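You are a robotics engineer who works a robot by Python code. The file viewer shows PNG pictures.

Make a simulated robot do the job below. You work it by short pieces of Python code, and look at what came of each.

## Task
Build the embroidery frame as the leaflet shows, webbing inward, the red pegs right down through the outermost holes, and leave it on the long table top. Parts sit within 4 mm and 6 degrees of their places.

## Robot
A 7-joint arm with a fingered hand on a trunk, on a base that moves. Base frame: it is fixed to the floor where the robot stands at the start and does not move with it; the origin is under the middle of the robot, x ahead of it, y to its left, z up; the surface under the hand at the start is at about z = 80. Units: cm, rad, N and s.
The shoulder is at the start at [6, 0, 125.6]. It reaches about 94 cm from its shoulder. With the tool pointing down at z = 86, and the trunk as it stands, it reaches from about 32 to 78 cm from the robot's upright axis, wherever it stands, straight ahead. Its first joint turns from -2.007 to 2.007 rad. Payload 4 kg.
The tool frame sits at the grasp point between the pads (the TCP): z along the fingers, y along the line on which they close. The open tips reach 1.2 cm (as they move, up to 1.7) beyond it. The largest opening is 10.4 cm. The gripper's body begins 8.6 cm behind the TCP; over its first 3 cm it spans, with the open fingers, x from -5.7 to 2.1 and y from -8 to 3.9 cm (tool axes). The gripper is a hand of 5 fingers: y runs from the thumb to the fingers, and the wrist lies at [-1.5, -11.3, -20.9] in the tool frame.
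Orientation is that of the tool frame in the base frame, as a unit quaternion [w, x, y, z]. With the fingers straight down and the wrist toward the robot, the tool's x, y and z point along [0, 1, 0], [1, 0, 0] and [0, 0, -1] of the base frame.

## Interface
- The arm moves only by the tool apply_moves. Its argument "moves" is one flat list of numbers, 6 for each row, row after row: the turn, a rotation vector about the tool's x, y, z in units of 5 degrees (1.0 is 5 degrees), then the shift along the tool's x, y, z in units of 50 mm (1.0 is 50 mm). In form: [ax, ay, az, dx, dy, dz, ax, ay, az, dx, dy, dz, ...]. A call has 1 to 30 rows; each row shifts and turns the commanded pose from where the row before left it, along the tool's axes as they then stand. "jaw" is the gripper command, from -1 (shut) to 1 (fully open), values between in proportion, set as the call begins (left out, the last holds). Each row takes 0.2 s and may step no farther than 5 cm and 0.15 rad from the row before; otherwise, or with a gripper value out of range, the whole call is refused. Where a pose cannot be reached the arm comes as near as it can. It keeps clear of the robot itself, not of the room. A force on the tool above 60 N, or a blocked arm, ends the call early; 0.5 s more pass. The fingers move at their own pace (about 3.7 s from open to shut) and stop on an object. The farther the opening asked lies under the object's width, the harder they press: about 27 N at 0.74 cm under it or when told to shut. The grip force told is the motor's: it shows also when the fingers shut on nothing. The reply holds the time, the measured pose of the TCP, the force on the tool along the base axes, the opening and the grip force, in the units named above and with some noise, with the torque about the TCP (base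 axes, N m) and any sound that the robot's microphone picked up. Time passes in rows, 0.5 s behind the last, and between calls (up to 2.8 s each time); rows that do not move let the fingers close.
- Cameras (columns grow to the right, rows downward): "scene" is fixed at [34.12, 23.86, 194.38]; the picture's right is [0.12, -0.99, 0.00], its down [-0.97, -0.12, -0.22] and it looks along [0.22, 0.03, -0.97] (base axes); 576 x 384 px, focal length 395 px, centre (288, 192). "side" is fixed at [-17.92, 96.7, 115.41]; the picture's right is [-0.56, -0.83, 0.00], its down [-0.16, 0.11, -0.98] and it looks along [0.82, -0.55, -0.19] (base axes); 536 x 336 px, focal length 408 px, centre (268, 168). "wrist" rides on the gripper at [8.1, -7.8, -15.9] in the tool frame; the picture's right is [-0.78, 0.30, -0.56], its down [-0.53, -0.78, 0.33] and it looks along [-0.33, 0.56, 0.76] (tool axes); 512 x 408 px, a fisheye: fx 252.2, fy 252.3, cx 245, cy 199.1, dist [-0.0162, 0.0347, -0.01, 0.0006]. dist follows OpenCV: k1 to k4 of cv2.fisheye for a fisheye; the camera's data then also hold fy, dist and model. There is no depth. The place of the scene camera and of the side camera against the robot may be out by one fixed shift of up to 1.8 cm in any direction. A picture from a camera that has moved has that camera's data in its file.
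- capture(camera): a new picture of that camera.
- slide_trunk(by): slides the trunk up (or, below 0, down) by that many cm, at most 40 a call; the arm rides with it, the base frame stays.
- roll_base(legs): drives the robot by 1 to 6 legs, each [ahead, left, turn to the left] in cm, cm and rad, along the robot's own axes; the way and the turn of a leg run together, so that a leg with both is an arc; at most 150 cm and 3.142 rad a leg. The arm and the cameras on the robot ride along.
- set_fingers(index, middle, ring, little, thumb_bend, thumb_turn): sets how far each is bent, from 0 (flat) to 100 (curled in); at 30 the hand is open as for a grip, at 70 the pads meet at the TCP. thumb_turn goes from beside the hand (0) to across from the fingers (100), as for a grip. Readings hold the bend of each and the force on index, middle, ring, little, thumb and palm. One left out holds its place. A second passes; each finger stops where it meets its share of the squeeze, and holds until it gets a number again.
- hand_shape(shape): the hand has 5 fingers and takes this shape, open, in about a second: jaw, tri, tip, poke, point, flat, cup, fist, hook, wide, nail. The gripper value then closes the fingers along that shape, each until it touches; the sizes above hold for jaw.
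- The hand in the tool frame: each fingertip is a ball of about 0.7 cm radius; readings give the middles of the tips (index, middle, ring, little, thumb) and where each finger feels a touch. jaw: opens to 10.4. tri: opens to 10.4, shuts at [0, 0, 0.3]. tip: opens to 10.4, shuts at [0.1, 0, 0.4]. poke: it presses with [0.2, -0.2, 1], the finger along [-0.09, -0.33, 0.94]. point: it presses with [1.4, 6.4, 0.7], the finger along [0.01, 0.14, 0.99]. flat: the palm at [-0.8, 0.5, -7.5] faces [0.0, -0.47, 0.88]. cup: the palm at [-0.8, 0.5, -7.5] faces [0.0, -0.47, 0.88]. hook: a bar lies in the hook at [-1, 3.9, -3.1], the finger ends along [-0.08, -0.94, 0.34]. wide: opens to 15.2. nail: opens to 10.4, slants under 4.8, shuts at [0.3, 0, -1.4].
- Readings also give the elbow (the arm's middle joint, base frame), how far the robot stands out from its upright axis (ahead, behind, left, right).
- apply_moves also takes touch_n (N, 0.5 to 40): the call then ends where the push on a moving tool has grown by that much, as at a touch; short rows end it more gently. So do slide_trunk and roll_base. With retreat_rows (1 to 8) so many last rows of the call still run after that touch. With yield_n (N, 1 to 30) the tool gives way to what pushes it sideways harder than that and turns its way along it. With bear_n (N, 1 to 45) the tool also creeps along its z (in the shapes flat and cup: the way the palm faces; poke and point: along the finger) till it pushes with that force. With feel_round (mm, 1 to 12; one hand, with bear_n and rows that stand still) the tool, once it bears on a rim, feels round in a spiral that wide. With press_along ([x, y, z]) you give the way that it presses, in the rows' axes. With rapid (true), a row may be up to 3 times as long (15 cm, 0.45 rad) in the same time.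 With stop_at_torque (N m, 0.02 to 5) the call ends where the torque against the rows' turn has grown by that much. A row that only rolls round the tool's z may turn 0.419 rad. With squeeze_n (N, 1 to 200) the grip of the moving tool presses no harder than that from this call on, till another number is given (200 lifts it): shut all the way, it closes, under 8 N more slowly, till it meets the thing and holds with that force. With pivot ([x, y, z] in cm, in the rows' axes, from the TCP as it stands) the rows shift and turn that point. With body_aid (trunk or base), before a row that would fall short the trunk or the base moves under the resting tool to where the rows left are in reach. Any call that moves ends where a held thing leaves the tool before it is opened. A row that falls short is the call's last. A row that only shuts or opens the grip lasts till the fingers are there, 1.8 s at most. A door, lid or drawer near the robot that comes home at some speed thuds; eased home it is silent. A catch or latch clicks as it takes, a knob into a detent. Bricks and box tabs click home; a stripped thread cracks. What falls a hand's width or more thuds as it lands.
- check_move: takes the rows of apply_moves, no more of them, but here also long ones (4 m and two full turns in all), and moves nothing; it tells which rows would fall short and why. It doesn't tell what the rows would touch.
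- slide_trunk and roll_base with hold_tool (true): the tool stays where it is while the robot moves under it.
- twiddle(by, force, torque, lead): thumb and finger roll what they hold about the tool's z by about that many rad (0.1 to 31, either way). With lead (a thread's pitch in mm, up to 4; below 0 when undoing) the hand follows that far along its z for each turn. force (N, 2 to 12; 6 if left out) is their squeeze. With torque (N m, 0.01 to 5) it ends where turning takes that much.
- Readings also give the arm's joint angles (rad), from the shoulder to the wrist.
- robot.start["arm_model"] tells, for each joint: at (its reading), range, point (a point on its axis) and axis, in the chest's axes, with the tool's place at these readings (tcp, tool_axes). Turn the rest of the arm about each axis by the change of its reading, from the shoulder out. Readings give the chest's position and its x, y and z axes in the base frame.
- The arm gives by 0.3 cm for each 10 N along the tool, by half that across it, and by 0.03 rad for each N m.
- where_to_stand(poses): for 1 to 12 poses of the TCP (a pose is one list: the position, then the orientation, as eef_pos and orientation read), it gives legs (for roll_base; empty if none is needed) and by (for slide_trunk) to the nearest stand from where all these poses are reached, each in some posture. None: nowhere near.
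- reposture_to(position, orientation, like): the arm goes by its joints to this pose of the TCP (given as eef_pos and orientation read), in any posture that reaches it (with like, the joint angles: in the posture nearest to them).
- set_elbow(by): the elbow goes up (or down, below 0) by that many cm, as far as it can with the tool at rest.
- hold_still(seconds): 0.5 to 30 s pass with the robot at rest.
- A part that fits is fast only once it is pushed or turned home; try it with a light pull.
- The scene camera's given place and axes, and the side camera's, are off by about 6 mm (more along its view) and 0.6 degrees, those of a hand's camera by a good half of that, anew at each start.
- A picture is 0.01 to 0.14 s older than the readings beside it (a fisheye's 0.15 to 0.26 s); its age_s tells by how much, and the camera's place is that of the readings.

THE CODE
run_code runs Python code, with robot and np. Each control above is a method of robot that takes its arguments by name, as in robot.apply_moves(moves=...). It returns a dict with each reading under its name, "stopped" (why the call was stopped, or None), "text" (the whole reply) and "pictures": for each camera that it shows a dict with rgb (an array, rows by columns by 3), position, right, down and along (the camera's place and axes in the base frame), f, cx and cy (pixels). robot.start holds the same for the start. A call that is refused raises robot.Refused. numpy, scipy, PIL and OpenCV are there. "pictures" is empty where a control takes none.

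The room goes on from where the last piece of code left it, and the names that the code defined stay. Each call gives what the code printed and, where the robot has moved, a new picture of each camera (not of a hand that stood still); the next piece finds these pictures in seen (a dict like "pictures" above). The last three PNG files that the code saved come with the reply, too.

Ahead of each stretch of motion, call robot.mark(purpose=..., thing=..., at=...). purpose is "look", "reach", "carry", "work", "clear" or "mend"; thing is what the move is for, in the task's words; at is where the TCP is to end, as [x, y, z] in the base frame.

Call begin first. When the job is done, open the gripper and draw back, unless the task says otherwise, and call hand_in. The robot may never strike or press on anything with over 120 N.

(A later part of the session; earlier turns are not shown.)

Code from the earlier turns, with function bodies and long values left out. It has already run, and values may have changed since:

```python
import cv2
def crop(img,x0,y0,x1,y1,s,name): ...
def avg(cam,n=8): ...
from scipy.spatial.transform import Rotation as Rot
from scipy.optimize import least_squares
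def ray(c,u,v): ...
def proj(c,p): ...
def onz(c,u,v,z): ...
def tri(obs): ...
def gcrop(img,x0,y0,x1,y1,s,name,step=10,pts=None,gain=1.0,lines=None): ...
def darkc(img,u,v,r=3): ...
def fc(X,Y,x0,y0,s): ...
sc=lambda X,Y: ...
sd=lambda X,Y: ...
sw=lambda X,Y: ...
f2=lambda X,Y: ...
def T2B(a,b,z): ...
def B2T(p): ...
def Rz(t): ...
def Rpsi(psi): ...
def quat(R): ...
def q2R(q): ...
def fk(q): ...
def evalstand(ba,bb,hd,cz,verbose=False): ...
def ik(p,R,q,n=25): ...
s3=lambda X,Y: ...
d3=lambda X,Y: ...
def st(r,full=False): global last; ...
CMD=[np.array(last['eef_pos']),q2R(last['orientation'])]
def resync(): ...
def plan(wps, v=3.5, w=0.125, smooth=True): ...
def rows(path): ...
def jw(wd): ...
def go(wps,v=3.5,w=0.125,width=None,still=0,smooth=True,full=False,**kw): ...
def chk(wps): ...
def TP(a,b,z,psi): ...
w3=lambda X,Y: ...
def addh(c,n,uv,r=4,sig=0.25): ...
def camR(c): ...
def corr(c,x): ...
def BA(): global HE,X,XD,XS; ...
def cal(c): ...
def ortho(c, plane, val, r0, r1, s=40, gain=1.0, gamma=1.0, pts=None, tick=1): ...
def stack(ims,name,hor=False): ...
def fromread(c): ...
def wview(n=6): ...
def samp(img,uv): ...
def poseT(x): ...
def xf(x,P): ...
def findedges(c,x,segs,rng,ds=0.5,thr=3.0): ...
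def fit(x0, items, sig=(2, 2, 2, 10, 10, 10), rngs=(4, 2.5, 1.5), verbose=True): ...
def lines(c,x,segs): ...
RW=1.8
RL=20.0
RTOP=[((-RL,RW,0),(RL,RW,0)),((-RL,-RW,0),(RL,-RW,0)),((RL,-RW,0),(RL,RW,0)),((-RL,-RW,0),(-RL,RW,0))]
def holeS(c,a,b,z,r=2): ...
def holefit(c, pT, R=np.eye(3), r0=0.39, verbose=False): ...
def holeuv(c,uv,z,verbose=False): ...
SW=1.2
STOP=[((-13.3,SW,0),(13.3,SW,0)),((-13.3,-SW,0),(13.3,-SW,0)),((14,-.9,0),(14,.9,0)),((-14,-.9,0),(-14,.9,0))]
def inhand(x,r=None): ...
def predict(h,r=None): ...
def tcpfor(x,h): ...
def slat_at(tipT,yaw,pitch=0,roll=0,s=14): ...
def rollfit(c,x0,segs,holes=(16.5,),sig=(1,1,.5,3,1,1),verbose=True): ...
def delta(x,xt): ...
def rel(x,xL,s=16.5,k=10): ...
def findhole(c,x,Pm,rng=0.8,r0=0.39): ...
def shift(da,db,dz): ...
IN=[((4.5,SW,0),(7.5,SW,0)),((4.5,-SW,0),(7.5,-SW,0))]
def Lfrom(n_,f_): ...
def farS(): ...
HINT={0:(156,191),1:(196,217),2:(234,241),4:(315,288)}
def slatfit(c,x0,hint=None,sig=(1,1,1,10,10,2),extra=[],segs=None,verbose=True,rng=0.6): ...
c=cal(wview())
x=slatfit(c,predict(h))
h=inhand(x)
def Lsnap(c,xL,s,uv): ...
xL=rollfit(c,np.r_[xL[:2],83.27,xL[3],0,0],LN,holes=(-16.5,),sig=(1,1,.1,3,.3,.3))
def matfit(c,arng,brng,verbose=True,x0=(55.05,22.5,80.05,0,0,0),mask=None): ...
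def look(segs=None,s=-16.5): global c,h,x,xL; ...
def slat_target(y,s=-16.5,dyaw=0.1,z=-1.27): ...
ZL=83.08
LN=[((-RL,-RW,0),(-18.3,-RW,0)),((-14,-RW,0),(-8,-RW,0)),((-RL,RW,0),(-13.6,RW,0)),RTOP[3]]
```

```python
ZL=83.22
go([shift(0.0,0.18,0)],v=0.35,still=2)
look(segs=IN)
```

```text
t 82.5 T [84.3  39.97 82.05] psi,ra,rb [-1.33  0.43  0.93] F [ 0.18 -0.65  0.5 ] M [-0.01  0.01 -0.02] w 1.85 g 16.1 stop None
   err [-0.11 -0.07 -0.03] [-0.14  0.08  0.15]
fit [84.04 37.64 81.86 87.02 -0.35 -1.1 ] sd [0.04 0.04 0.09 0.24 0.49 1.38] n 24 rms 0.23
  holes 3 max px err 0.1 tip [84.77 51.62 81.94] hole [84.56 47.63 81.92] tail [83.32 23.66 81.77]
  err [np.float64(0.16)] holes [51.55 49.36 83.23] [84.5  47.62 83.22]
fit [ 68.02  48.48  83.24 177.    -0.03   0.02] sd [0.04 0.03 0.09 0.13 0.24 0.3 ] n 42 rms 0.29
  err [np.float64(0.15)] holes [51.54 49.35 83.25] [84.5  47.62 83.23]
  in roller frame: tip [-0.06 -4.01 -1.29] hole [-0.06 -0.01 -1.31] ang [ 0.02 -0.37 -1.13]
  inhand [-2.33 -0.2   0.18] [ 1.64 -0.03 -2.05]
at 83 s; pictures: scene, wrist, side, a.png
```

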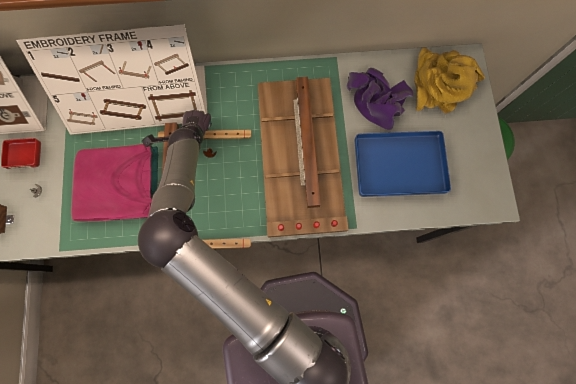

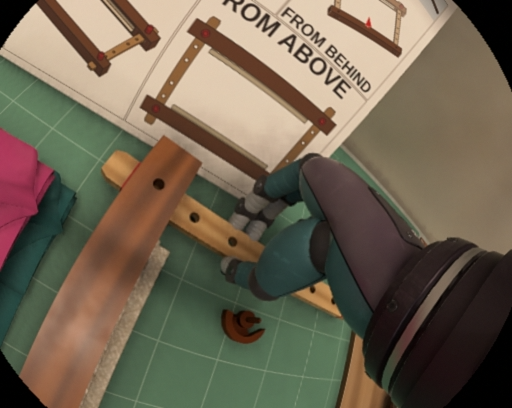

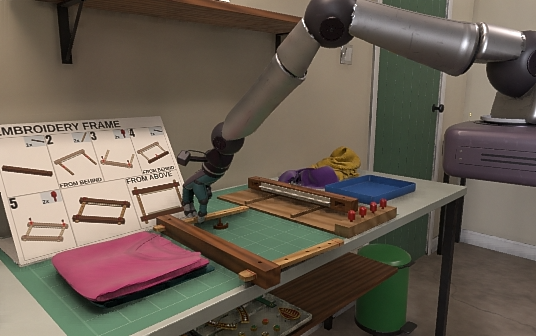

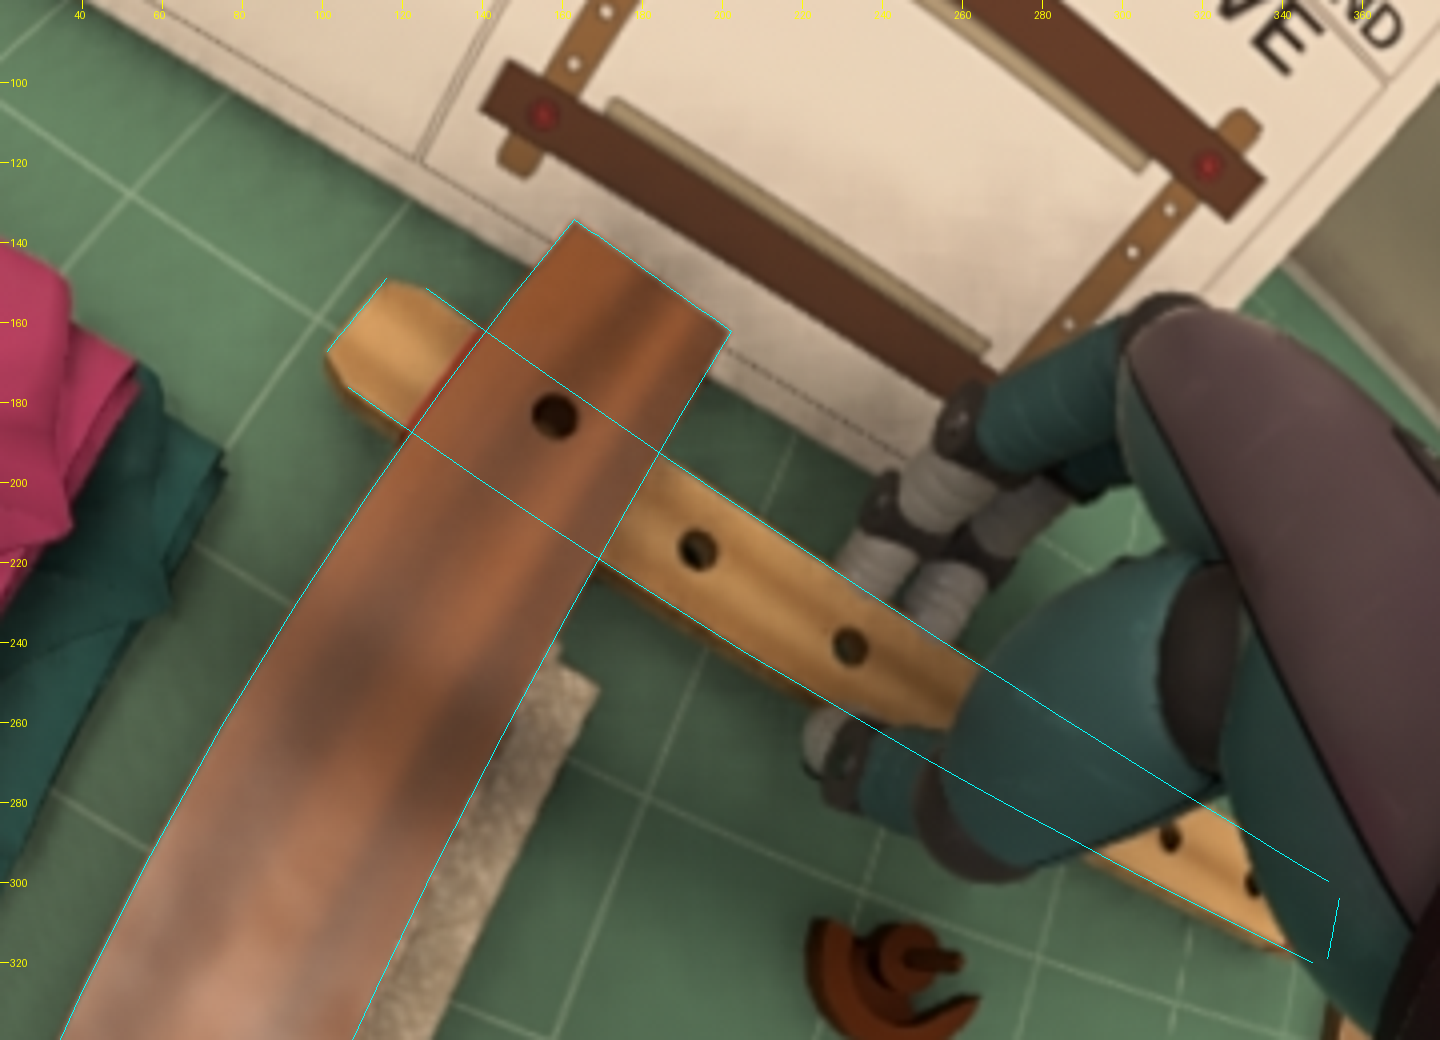

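```python
chk([TP(83,39,87,-1),TP(53.8,16.65,89,0),TP(53.8,16.65,84.5,0),TP(53.8,16.65,90,0),TP(51.6,49.4,89,0),TP(51.6,49.4,84.5,0)])
robot.mark(purpose='clear',thing='second slat',at=list(T2B(84,40,85)))
go([],still=3,width=3.2)
c=cal(wview()); xb=slatfit(c,x,segs=IN); xL=rollfit(c,xL,LN,holes=(-16.5,),sig=(1,1,.15,3,.3,.3)); rel(xb,xL,-16.5)
gcrop(c['rgb'],20,80,380,340,4,'b.png',20,lines=lines(c,xb,STOP)+lines(c,xL,RTOP))
go([shift(-0.1,0,2.5)],v=1.0)
robot.mark(purpose='reach',thing='first red peg',at=list(T2B(53.8,16.65,84.6)))
go([TP(80,37,88,0),TP(56,18,90,0),TP(53.9,16.7,87.3,0)],width=3.4,still=1)
c=cal(wview()); WP0=c; crop(c['rgb'],0,0,512,408,3,'a.png')
D2=cal(avg('side',6)); gcrop(D2['rgb'],310,160,410,245,12,'c.png')
```

```text
every row is in reach
fingertips at the last pose, as now bent (base frame): [[42.0, 59.7, 84.2], [42.3, 58.1, 84.3], [40.8, 56.1, 91.1], [41.0, 54.9, 91.7], [38.9, 58.3, 84.3]]
t 83.9 T [84.31 39.99 82.05] psi,ra,rb [-1.33  0.43  0.93] F [ 0.02  0.1  -0.8 ] M [-0.04 -0.   -0.01] w 3.23 g 0.1 stop None
   err [-0.1  -0.04 -0.03] [-0.14  0.08  0.15]
fit [83.96 37.69 81.8  86.8  -0.83 -1.69] sd [0.04 0.04 0.09 0.24 0.48 1.43] n 24 rms 0.22
  holes 3 max px err 0.09 tip [84.74 51.67 82.01] hole [84.52 47.67 81.95] tail [83.18 23.71 81.6 ]
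fit [ 68.01  48.45  83.27 177.04  -0.07   0.03] sd [0.04 0.03 0.09 0.12 0.24 0.29] n 41 rms 0.23
  err [np.float64(0.05)] holes [51.53 49.3  83.29] [84.49 47.6  83.25]
  in roller frame: tip [-0.05 -4.08 -1.25] hole [-0.03 -0.08 -1.31] ang [-0.24 -0.86 -1.76]
t 85.2 T [84.21 40.1  84.42] psi,ra,rb [-1.33  0.43  0.93] F [ 1.37  1.25 -0.3 ] M [-0.02 -0.02 -0.03] w 3.23 g 0.2 stop None
   err [-0.1   0.06 -0.16] [-0.14  0.08  0.15]
t 88.3 T [53.86 16.73 87.34] psi,ra,rb [0.05 0.09 0.07] F [0.39 0.43 0.1 ] M [-0.02 -0.01 -0.01] w 3.37 g 0.1 stop None
   err [-0.04  0.03  0.04] [0.09 0.07 0.05]
at 88 s; pictures: scene, wrist, side, b.png, a.png, c.png
```

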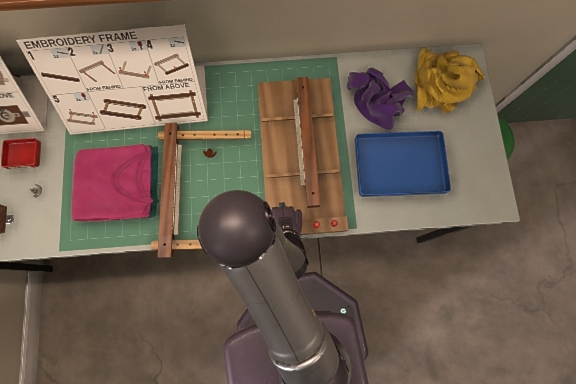

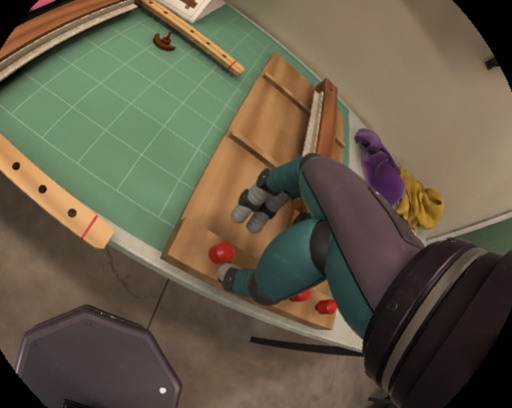

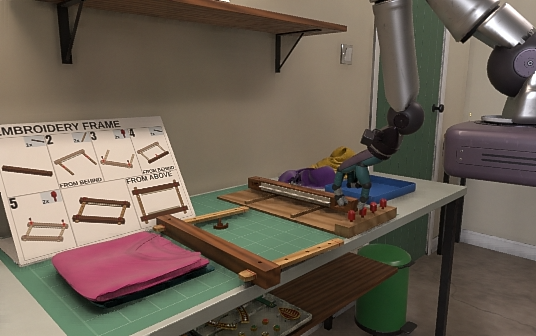

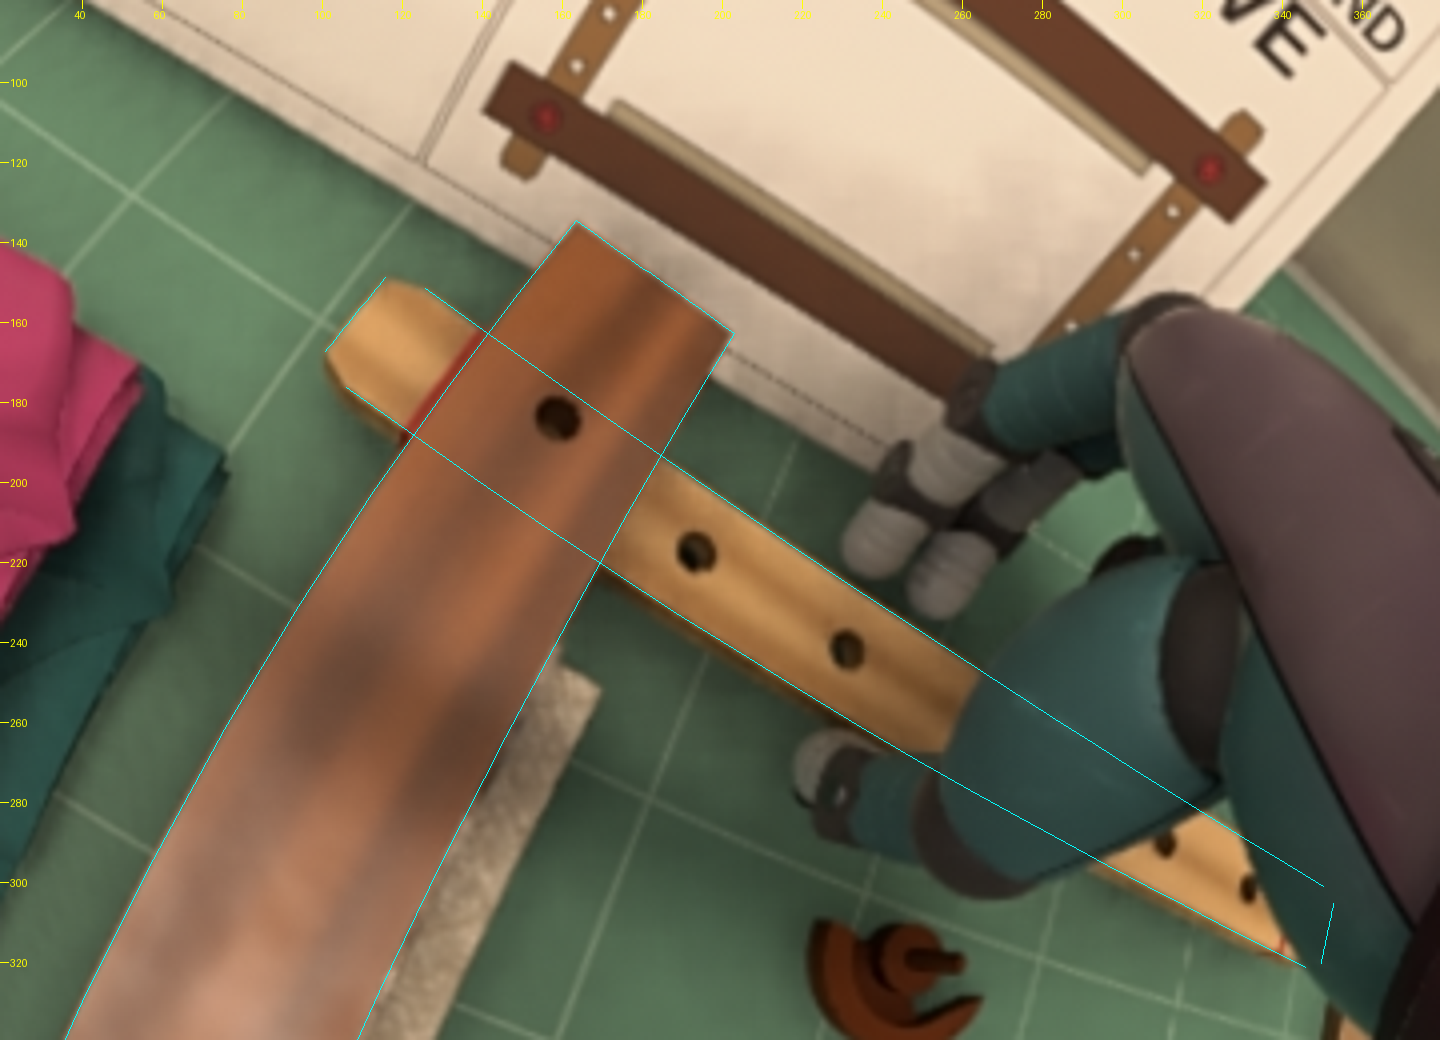

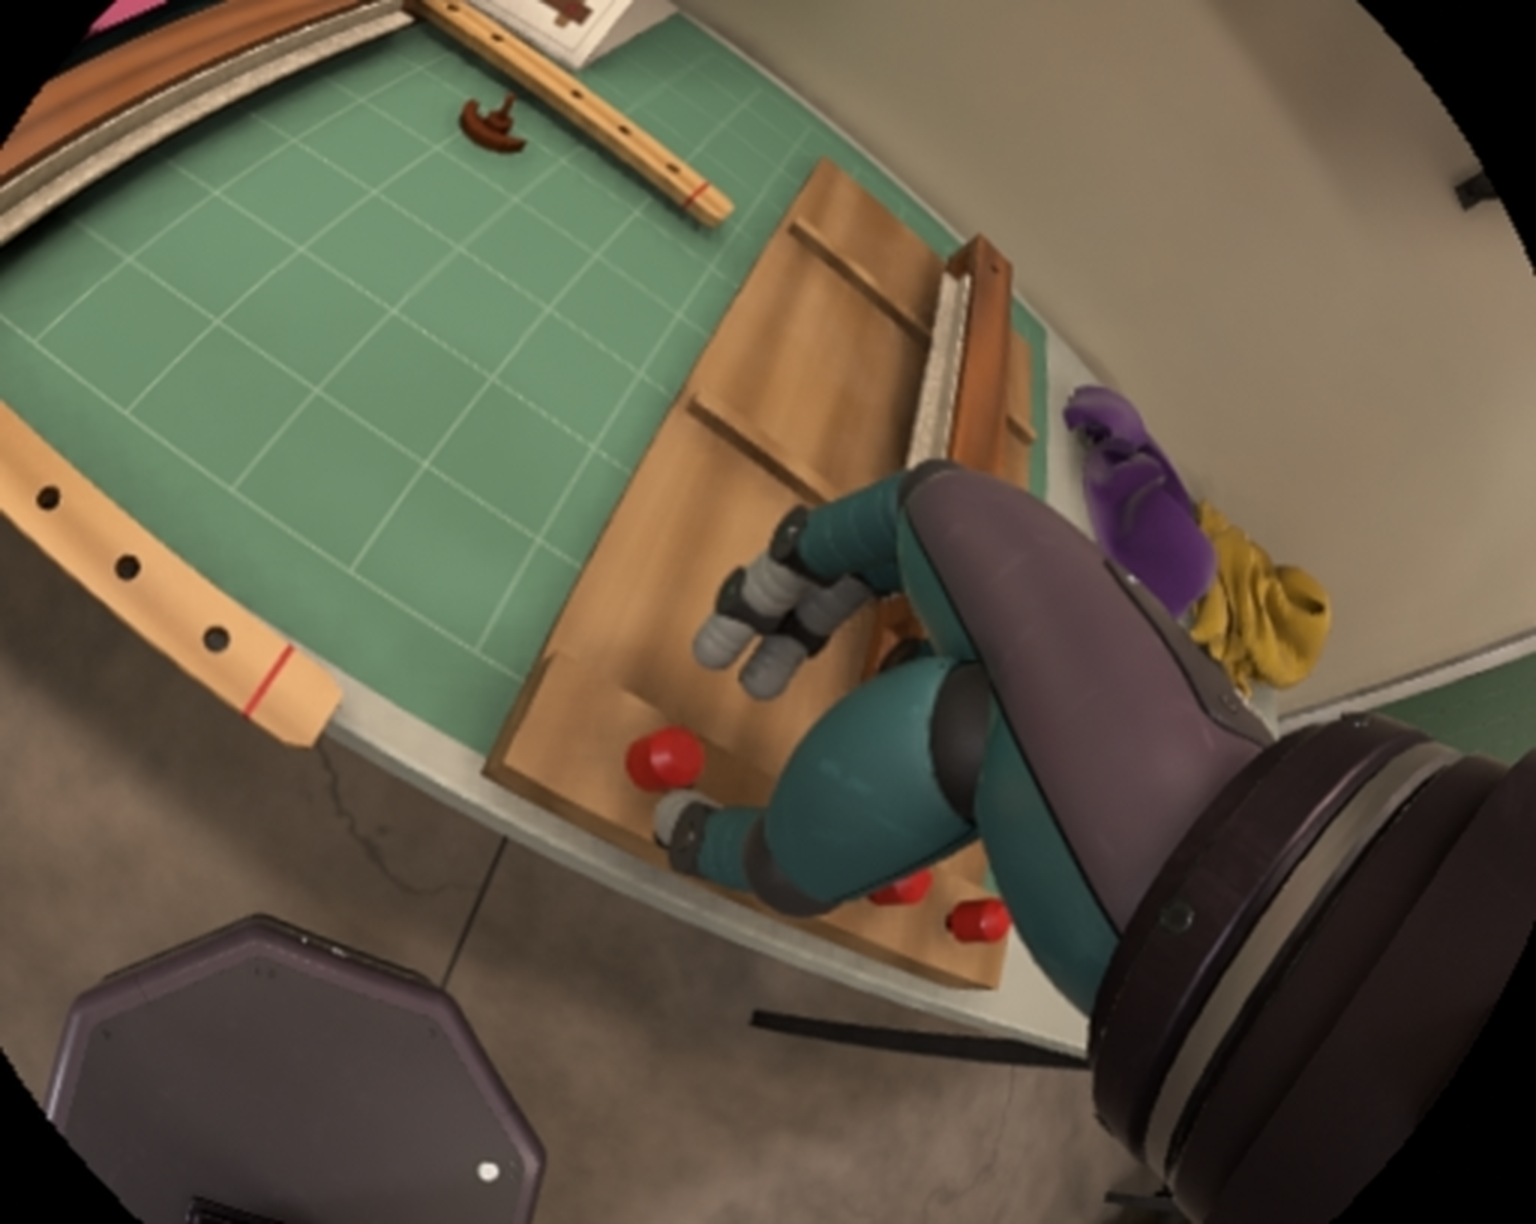

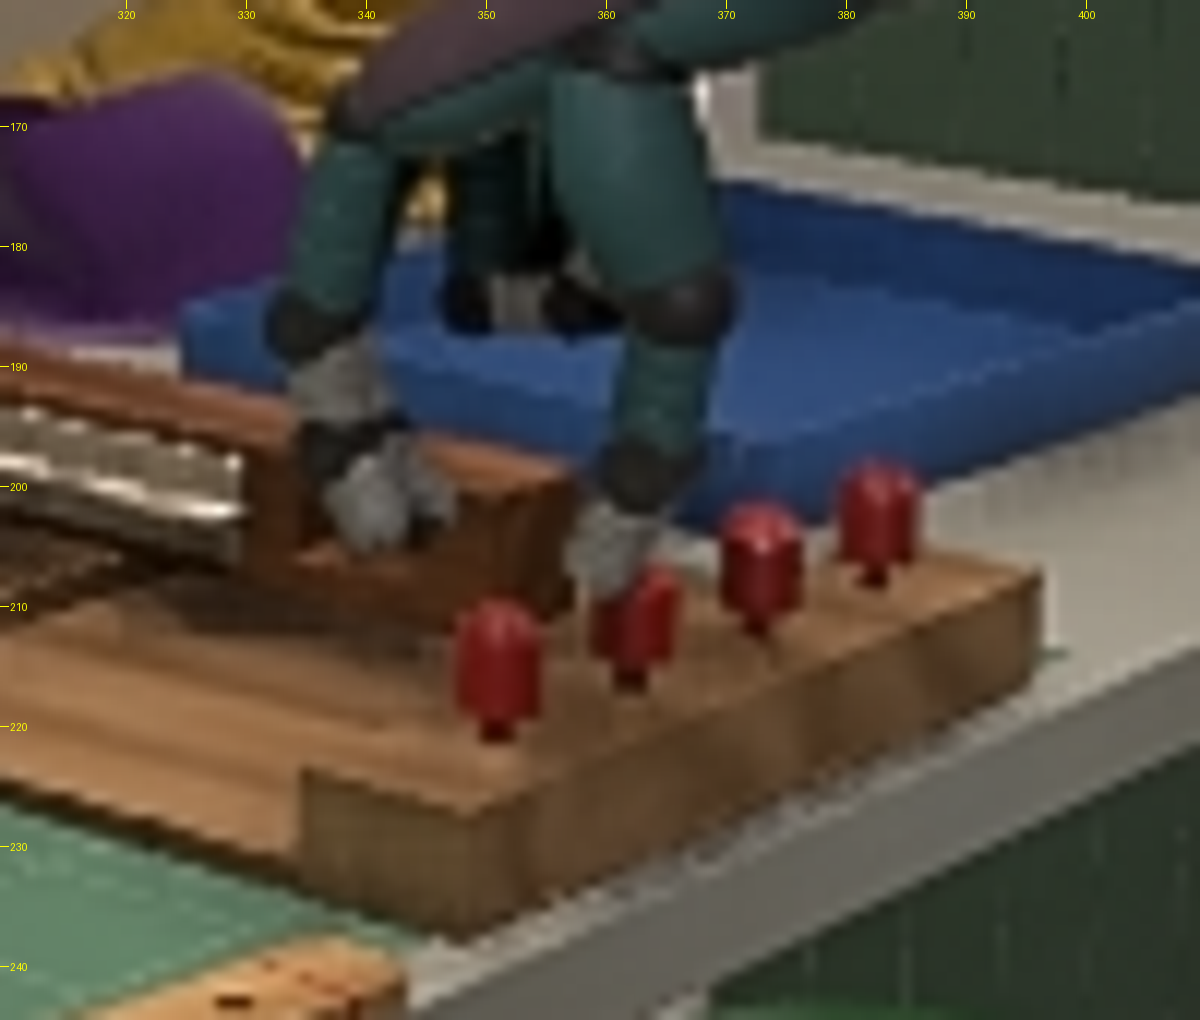

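```python
def redness(img):
    a=np.asarray(img,float); return (a[...,0]-a[...,1])/(a[...,0]+a[...,1]+8)
def contour(c,uv,rad,thr=0.43):
    u0,v0=int(uv[0]-rad),int(uv[1]-rad); sub=c['rgb'][v0:v0+2*rad+1,u0:u0+2*rad+1].astype(np.float32); k=6
    big=redness(cv2.resize(sub,None,fx=k,fy=k,interpolation=cv2.INTER_LINEAR)); cs,_=cv2.findContours((big>thr).astype(np.uint8),cv2.RETR_EXTERNAL,cv2.CHAIN_APPROX_NONE)
    cs=[(q[:,0]+.5)/k-.5+[u0,v0] for q in cs if len(q)>40]; q=min(cs,key=lambda q:np.linalg.norm(q.mean(0)-uv)); return q[::4]
PG=dict(R=0.95,H=2.2,ch=0.4,rt=0.6,r=0.33,L=2.8,tl=0.4,r0=0.15)
def profile(G,shank=True):
    z=[0,.25*(G['H']-G['ch']),.5*(G['H']-G['ch']),.75*(G['H']-G['ch']),G['H']-G['ch'],G['H']-G['ch']/2,G['H']]; r=[G['R']]*5+[(G['R']+G['rt'])/2,G['rt']]
    if shank:
        z+=list(np.linspace(0,-G['L']+G['tl'],25))+list(np.linspace(-G['L']+G['tl'],-G['L'],6)); r+=[G['r']]*25+list(np.linspace(G['r'],G['r0'],6))
    return np.array(z),np.array(r)
def pegsil(c,x,G,shank=True):
    a=np.linspace(0,2*np.pi,48,endpoint=False); ring=lambda z,r:np.stack([r*np.cos(a),r*np.sin(a),z+0*a],1); out=[]
    parts=[[ring(0,G['R']),ring(G['H']-G['ch'],G['R']),ring(G['H'],G['rt'])]]+([[ring(0.3,G['r']),ring(-G['L']+G['tl'],G['r']),ring(-G['L'],G['r0'])]] if shank else [])
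    from scipy.spatial import ConvexHull
    for P in parts:
        uv=proj(c,xf(x,np.vstack(P))); hl=ConvexHull(uv); out.append((hl.equations,uv[np.r_[hl.vertices,hl.vertices[0]]]))
    return out
def pegres(c,x,G,Q,shank=True): return np.min([(Q@E[:,:2].T+E[:,2]).max(1) for E,_ in pegsil(c,x,G,shank)],0)
def pegfit(items,x0,sig=(1,1,.3,.01,3,3),free=(),shank=True):
    x0=np.array(x0,float); g0=np.array([PG[k] for k in free])
    def res(y):
        G=dict(PG); G.update(zip(free,y[6:]))
        return np.concatenate([(y[:6]-x0)/np.array(sig),(y[6:]-g0)/0.2]+[pegres(c,y[:6],G,Q,shank)/0.7 for c,Q in items])
    s=least_squares(res,np.r_[x0,g0],loss='soft_l1',diff_step=None); s=least_squares(res,s.x,loss='cauchy',f_scale=0.5); y=s.x
    print('peg',y[:6],'sd',np.sqrt(np.diag(np.linalg.pinv(s.jac.T@s.jac)))[:6],dict(zip(free,y[6:].round(2))),'med',np.median(np.abs(s.fun[6+len(free):])).round(2),'tip',B2T(xf(y[:6],(0,0,-PG['L']))))
    return y[:6],dict(zip(free,y[6:]))
Qw=contour(c,(221,253),25); Qd=contour(D2,(351,215),9); Qd=Qd[Qd[:,1]<220]
xp,g=pegfit([(c,Qw),(D2,Qd)],[53.8,16.65,83.15,0,0,0],sig=(1,1,.5,.01,1,1),free=('R','H','ch','rt'))
PG.update(g); xp,_=pegfit([(c,Qw)],np.r_[xp[:3],0,0,0],sig=(1,1,.05,.01,1,1)); m=matfit(c,(54,80),(22,44))
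gcrop(c['rgb'],190,220,260,290,12,'a.png',lines=[l for _,l in pegsil(c,xp,PG)]); gcrop(D2['rgb'],335,200,370,235,24,'b.png',lines=[l for _,l in pegsil(D2,xp,PG)])
```

```text
peg [53.76 16.55 83.18 -0.   -0.27  0.27] sd [0.07 0.07 0.17 0.01 1.2  1.24] {'R': np.float64(0.82), 'H': np.float64(1.58), 'ch': np.float64(0.07), 'rt': np.float64(0.58)} med 0.28 tip [53.77 16.56 80.38]
peg [53.76 16.55 83.18  0.   -0.23  0.21] sd [0.03 0.03 0.05 0.01 1.04 1.04] {} med 0.24 tip [53.77 16.56 80.38]
mat [55.36 22.51 79.65  0.1  -0.   -0.05] sd [0.02 0.01 0.03 0.04 0.07 0.08] n 338
at 88 s; pictures: a.png, b.png
```

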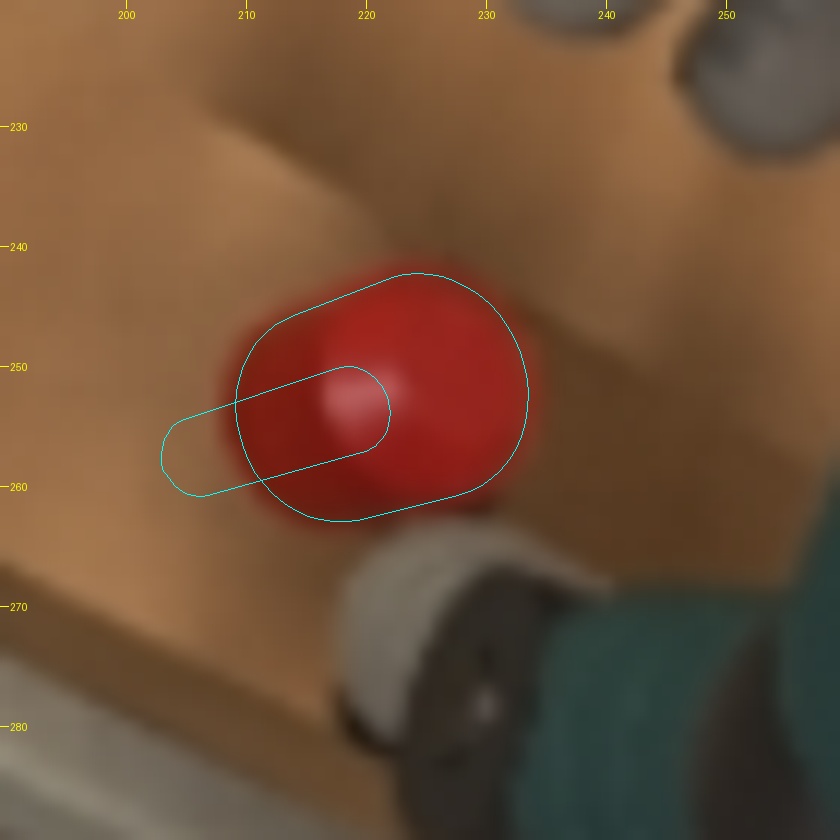

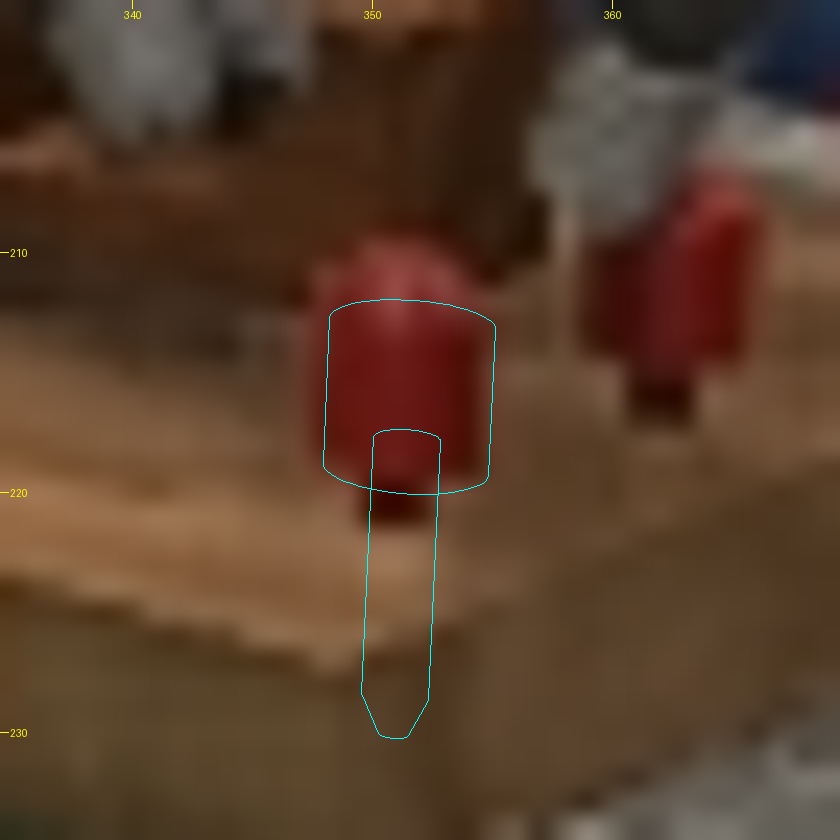

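```python
PG.update(R=0.9,H=2.2,ch=0.45,rt=0.55)
Qw=contour(c,(221,253),25,0.33)
xp,g=pegfit([(c,Qw)],[53.8,16.5,82.85,0,0,0],sig=(1,1,.03,.01,.5,.5),free=('R',),shank=False)
assert abs(xp[0]-53.8)<0.4 and abs(xp[1]-16.6)<0.4
off=B2T(CMD[0]-np.array(last['eef_pos']))
go([(T2B(*(xp[:3]+[0.0,0,1.48]+off)),CMD[1])],v=0.7)
go([],still=5,jaw=-1,squeeze_n=12); print(last['touch'],last['fingertips'],last['finger forces'],last.get('mean force'))
c=cal(wview()); gcrop(c['rgb'],190,200,290,300,10,'a.png')
D2=cal(avg('side',6)); gcrop(D2['rgb'],325,190,380,235,18,'b.png')
```

```text
peg [53.84 16.46 82.85  0.   -0.13 -0.06] sd [0.02 0.02 0.03 0.01 0.68 0.52] {'R': np.float64(0.87)} med 0.16 tip [53.85 16.45 80.05]
t 89.9 T [53.76 16.42 84.36] psi,ra,rb [0.05 0.1  0.23] F [-0.37 -0.33  0.4 ] M [ 0.01 -0.   -0.04] w 3.37 g 0.1 stop None
   err [-0.12 -0.    0.07] [0.1  0.23 0.05]
t 92.8 T [53.74 16.41 84.34] psi,ra,rb [ 0.05 -0.06  0.25] F [-0.35 -0.74  0.5 ] M [ 0.01 -0.03  0.  ] w 0.88 g 11.5 stop None
   err [-0.14 -0.01  0.05] [-0.06  0.25  0.05]
[[0.58, 0.9, 0.45], [-0.53, 0.52, 0.25], None, None, [0.15, -0.84, 0.27]] [[0.91, 1.32, 0.41], [-0.87, 0.82, 0.28], [-2.6, -0.56, -6.52], [-3.71, -0.74, -7.07], [0.1, -1.3, 0.29]] [8.6, 4.0, 0.0, 0.0, 9.7, 0.0] [0.04, 0.0, -0.08]
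at 93 s; pictures: scene, wrist, side, a.png, b.png
```

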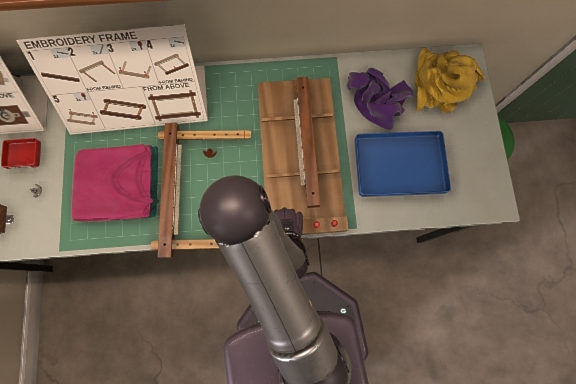

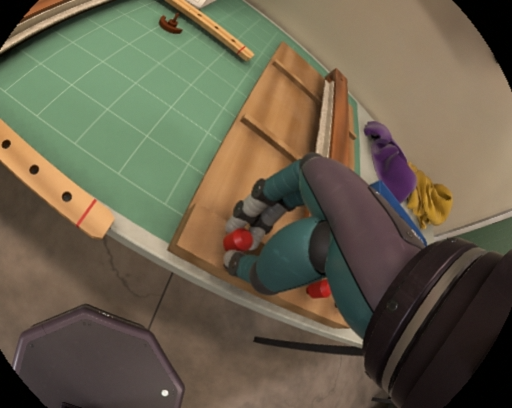

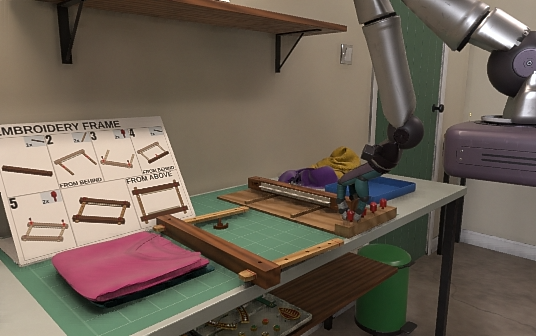

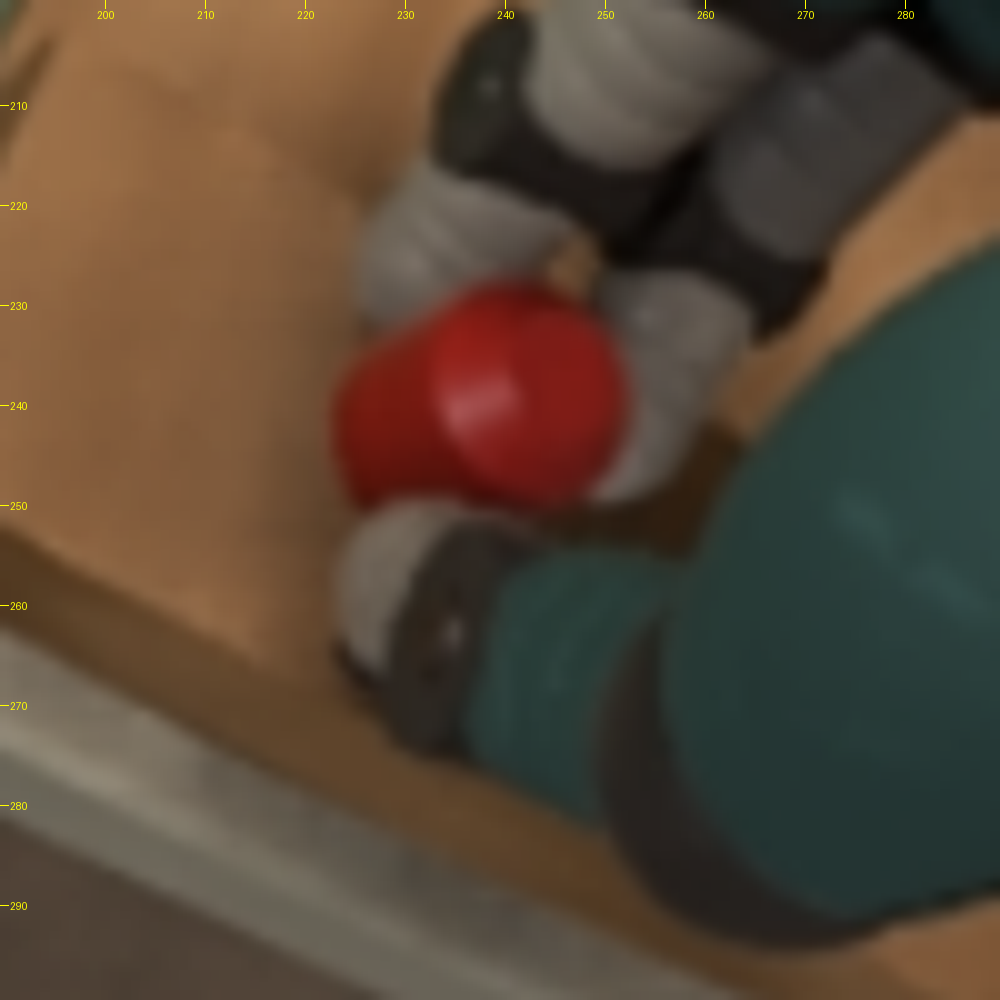

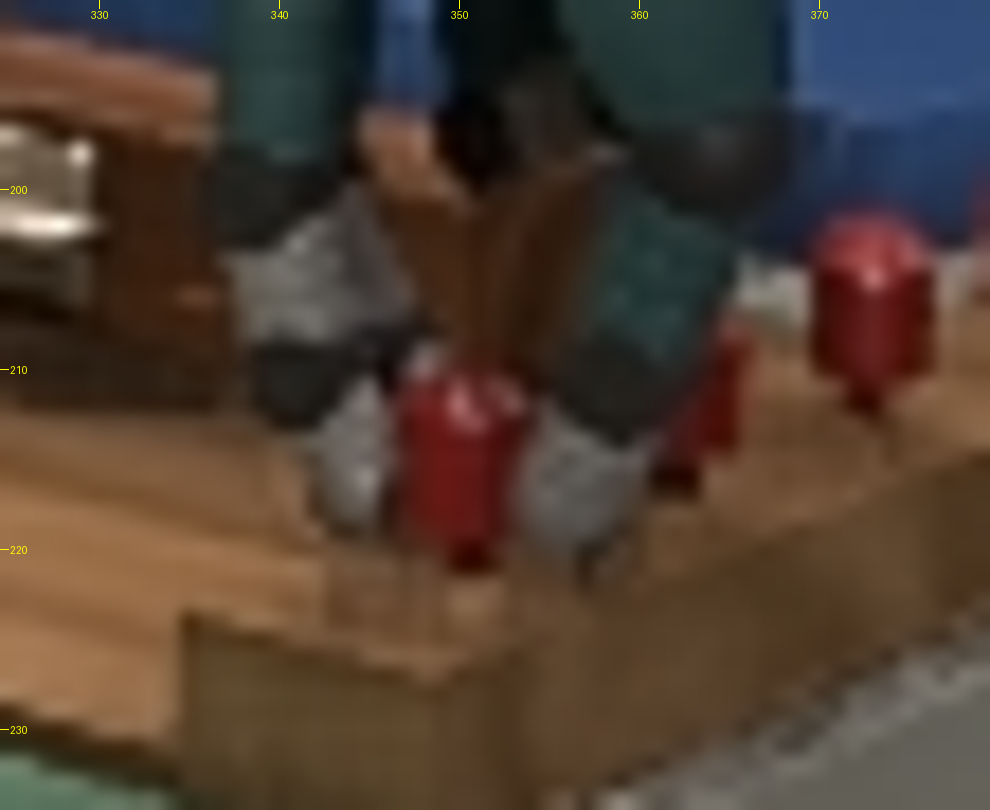

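```python
robot.mark(purpose='carry',thing='first red peg',at=list(T2B(51.55,49.4,88.2)))
go([shift(0.05,0.05,4.6)],v=0.8,still=1); print(last['touch'],last['finger forces'])
c=cal(wview()); D2=cal(avg('side',6)); xp0=np.r_[B2T(last['eef_pos'])+[0.05,0.15,-1.5],0,0,0]
gcrop(c['rgb'],190,200,290,300,10,'a.png',lines=[l for _,l in pegsil(c,xp0,PG)])
gcrop(D2['rgb'],325,180,380,225,18,'b.png',lines=[l for _,l in pegsil(D2,xp0,PG)])
```

```text
t 94.8 T [53.79 16.57 88.95] psi,ra,rb [ 0.05 -0.06  0.25] F [ 0.88  0.33 -0.1 ] M [-0.02 -0.02 -0.01] w 0.87 g 12.4 stop None
   err [-0.14  0.09  0.06] [-0.06  0.25  0.05]
[[0.64, 0.9, 0.31], [-0.48, 0.58, 0.31], None, None, [0.03, -0.81, 0.3]] [10.3, 5.1, 0.1, 0.1, 10.7, 0.0]
at 95 s; pictures: scene, wrist, side, a.png, b.png
```

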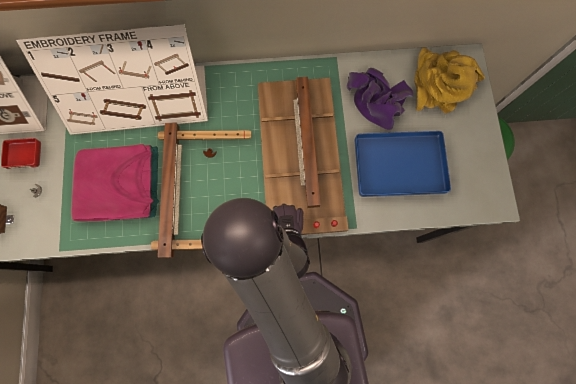

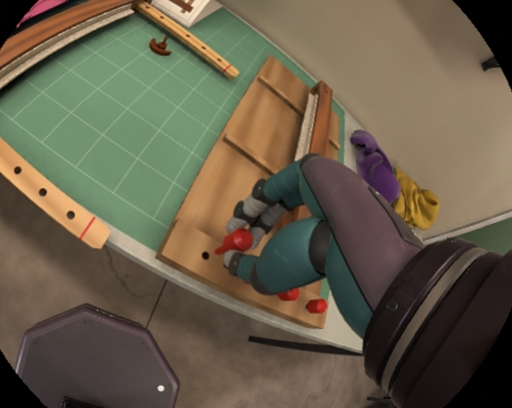

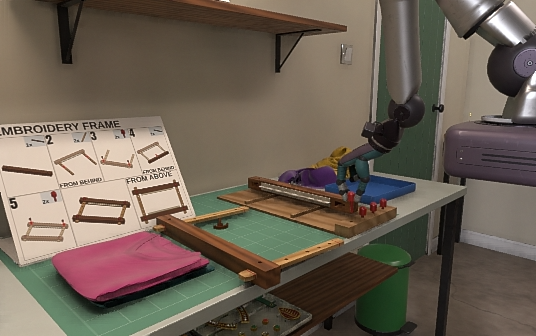

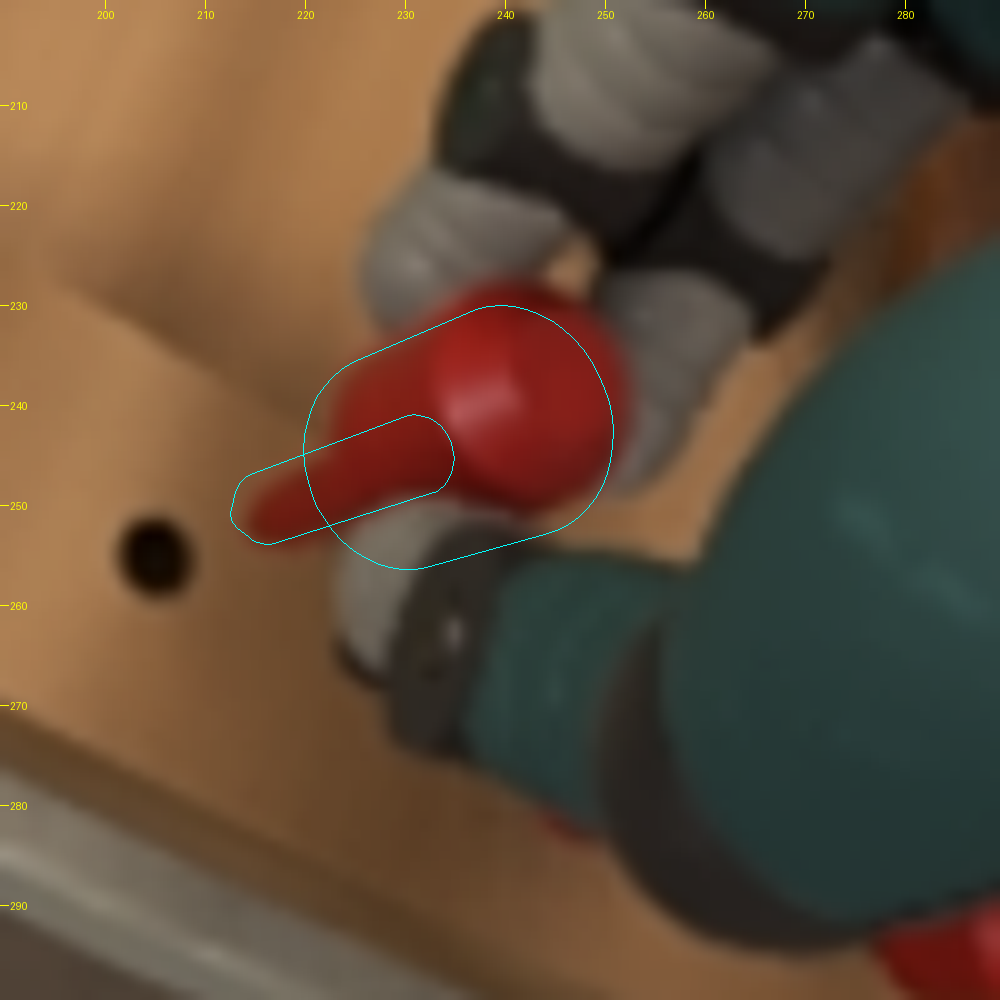

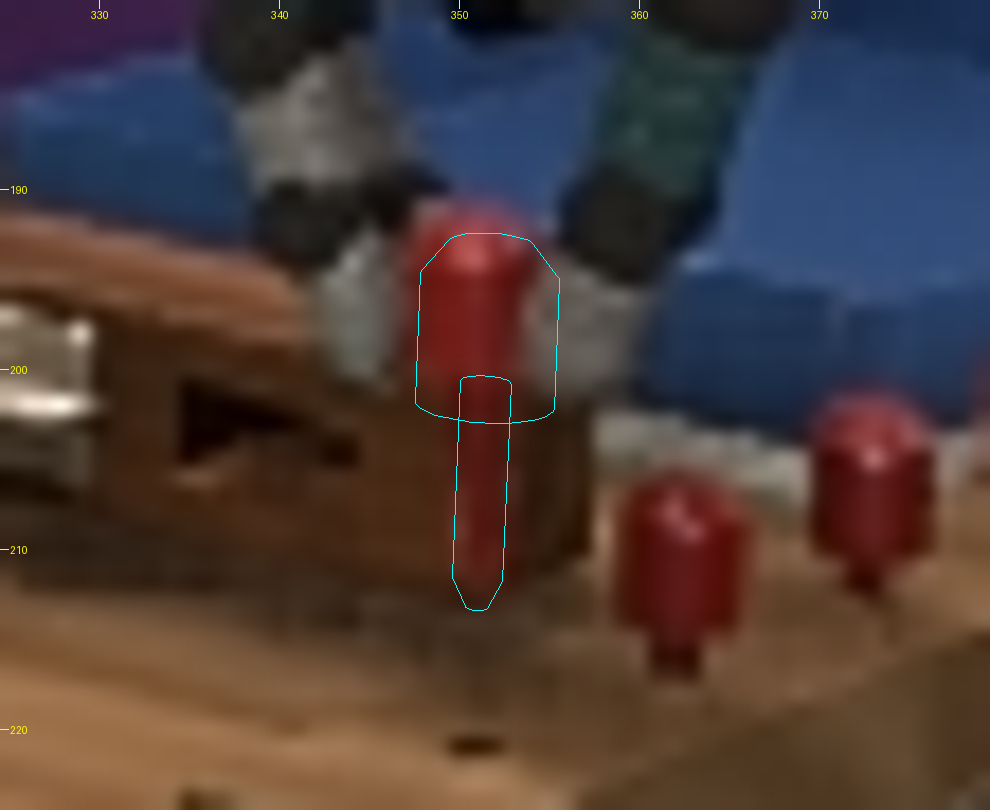

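```python
go([TP(53,25,89.8,0),TP(51.8,46,89.5,0),TP(51.7,49.4,88.4,0)],v=3,still=2)
c=cal(wview()); D2=cal(avg('side',8)); xp0=np.r_[B2T(last['eef_pos'])+[0.05,0.05,-1.3],0,0,0]
gcrop(c['rgb'],150,190,290,320,8,'a.png',lines=[l for _,l in pegsil(c,xp0,PG)]+lines(c,xL,RTOP))
gcrop(D2['rgb'],230,220,290,280,17,'b.png',lines=[l for _,l in pegsil(D2,xp0,PG)])
crop(c['rgb'],0,0,512,408,2.5,'c.png')
```

```text
t 97.9 T [51.64 49.38 88.65] psi,ra,rb [ 0.05 -0.06  0.25] F [ 1.1  -0.12 -0.4 ] M [ 0.03 -0.02 -0.03] w 0.78 g 12.0 stop None
   err [-0.06 -0.02  0.25] [-0.06  0.25  0.05]
at 98 s; pictures: scene, wrist, side, a.png, b.png, c.png
```

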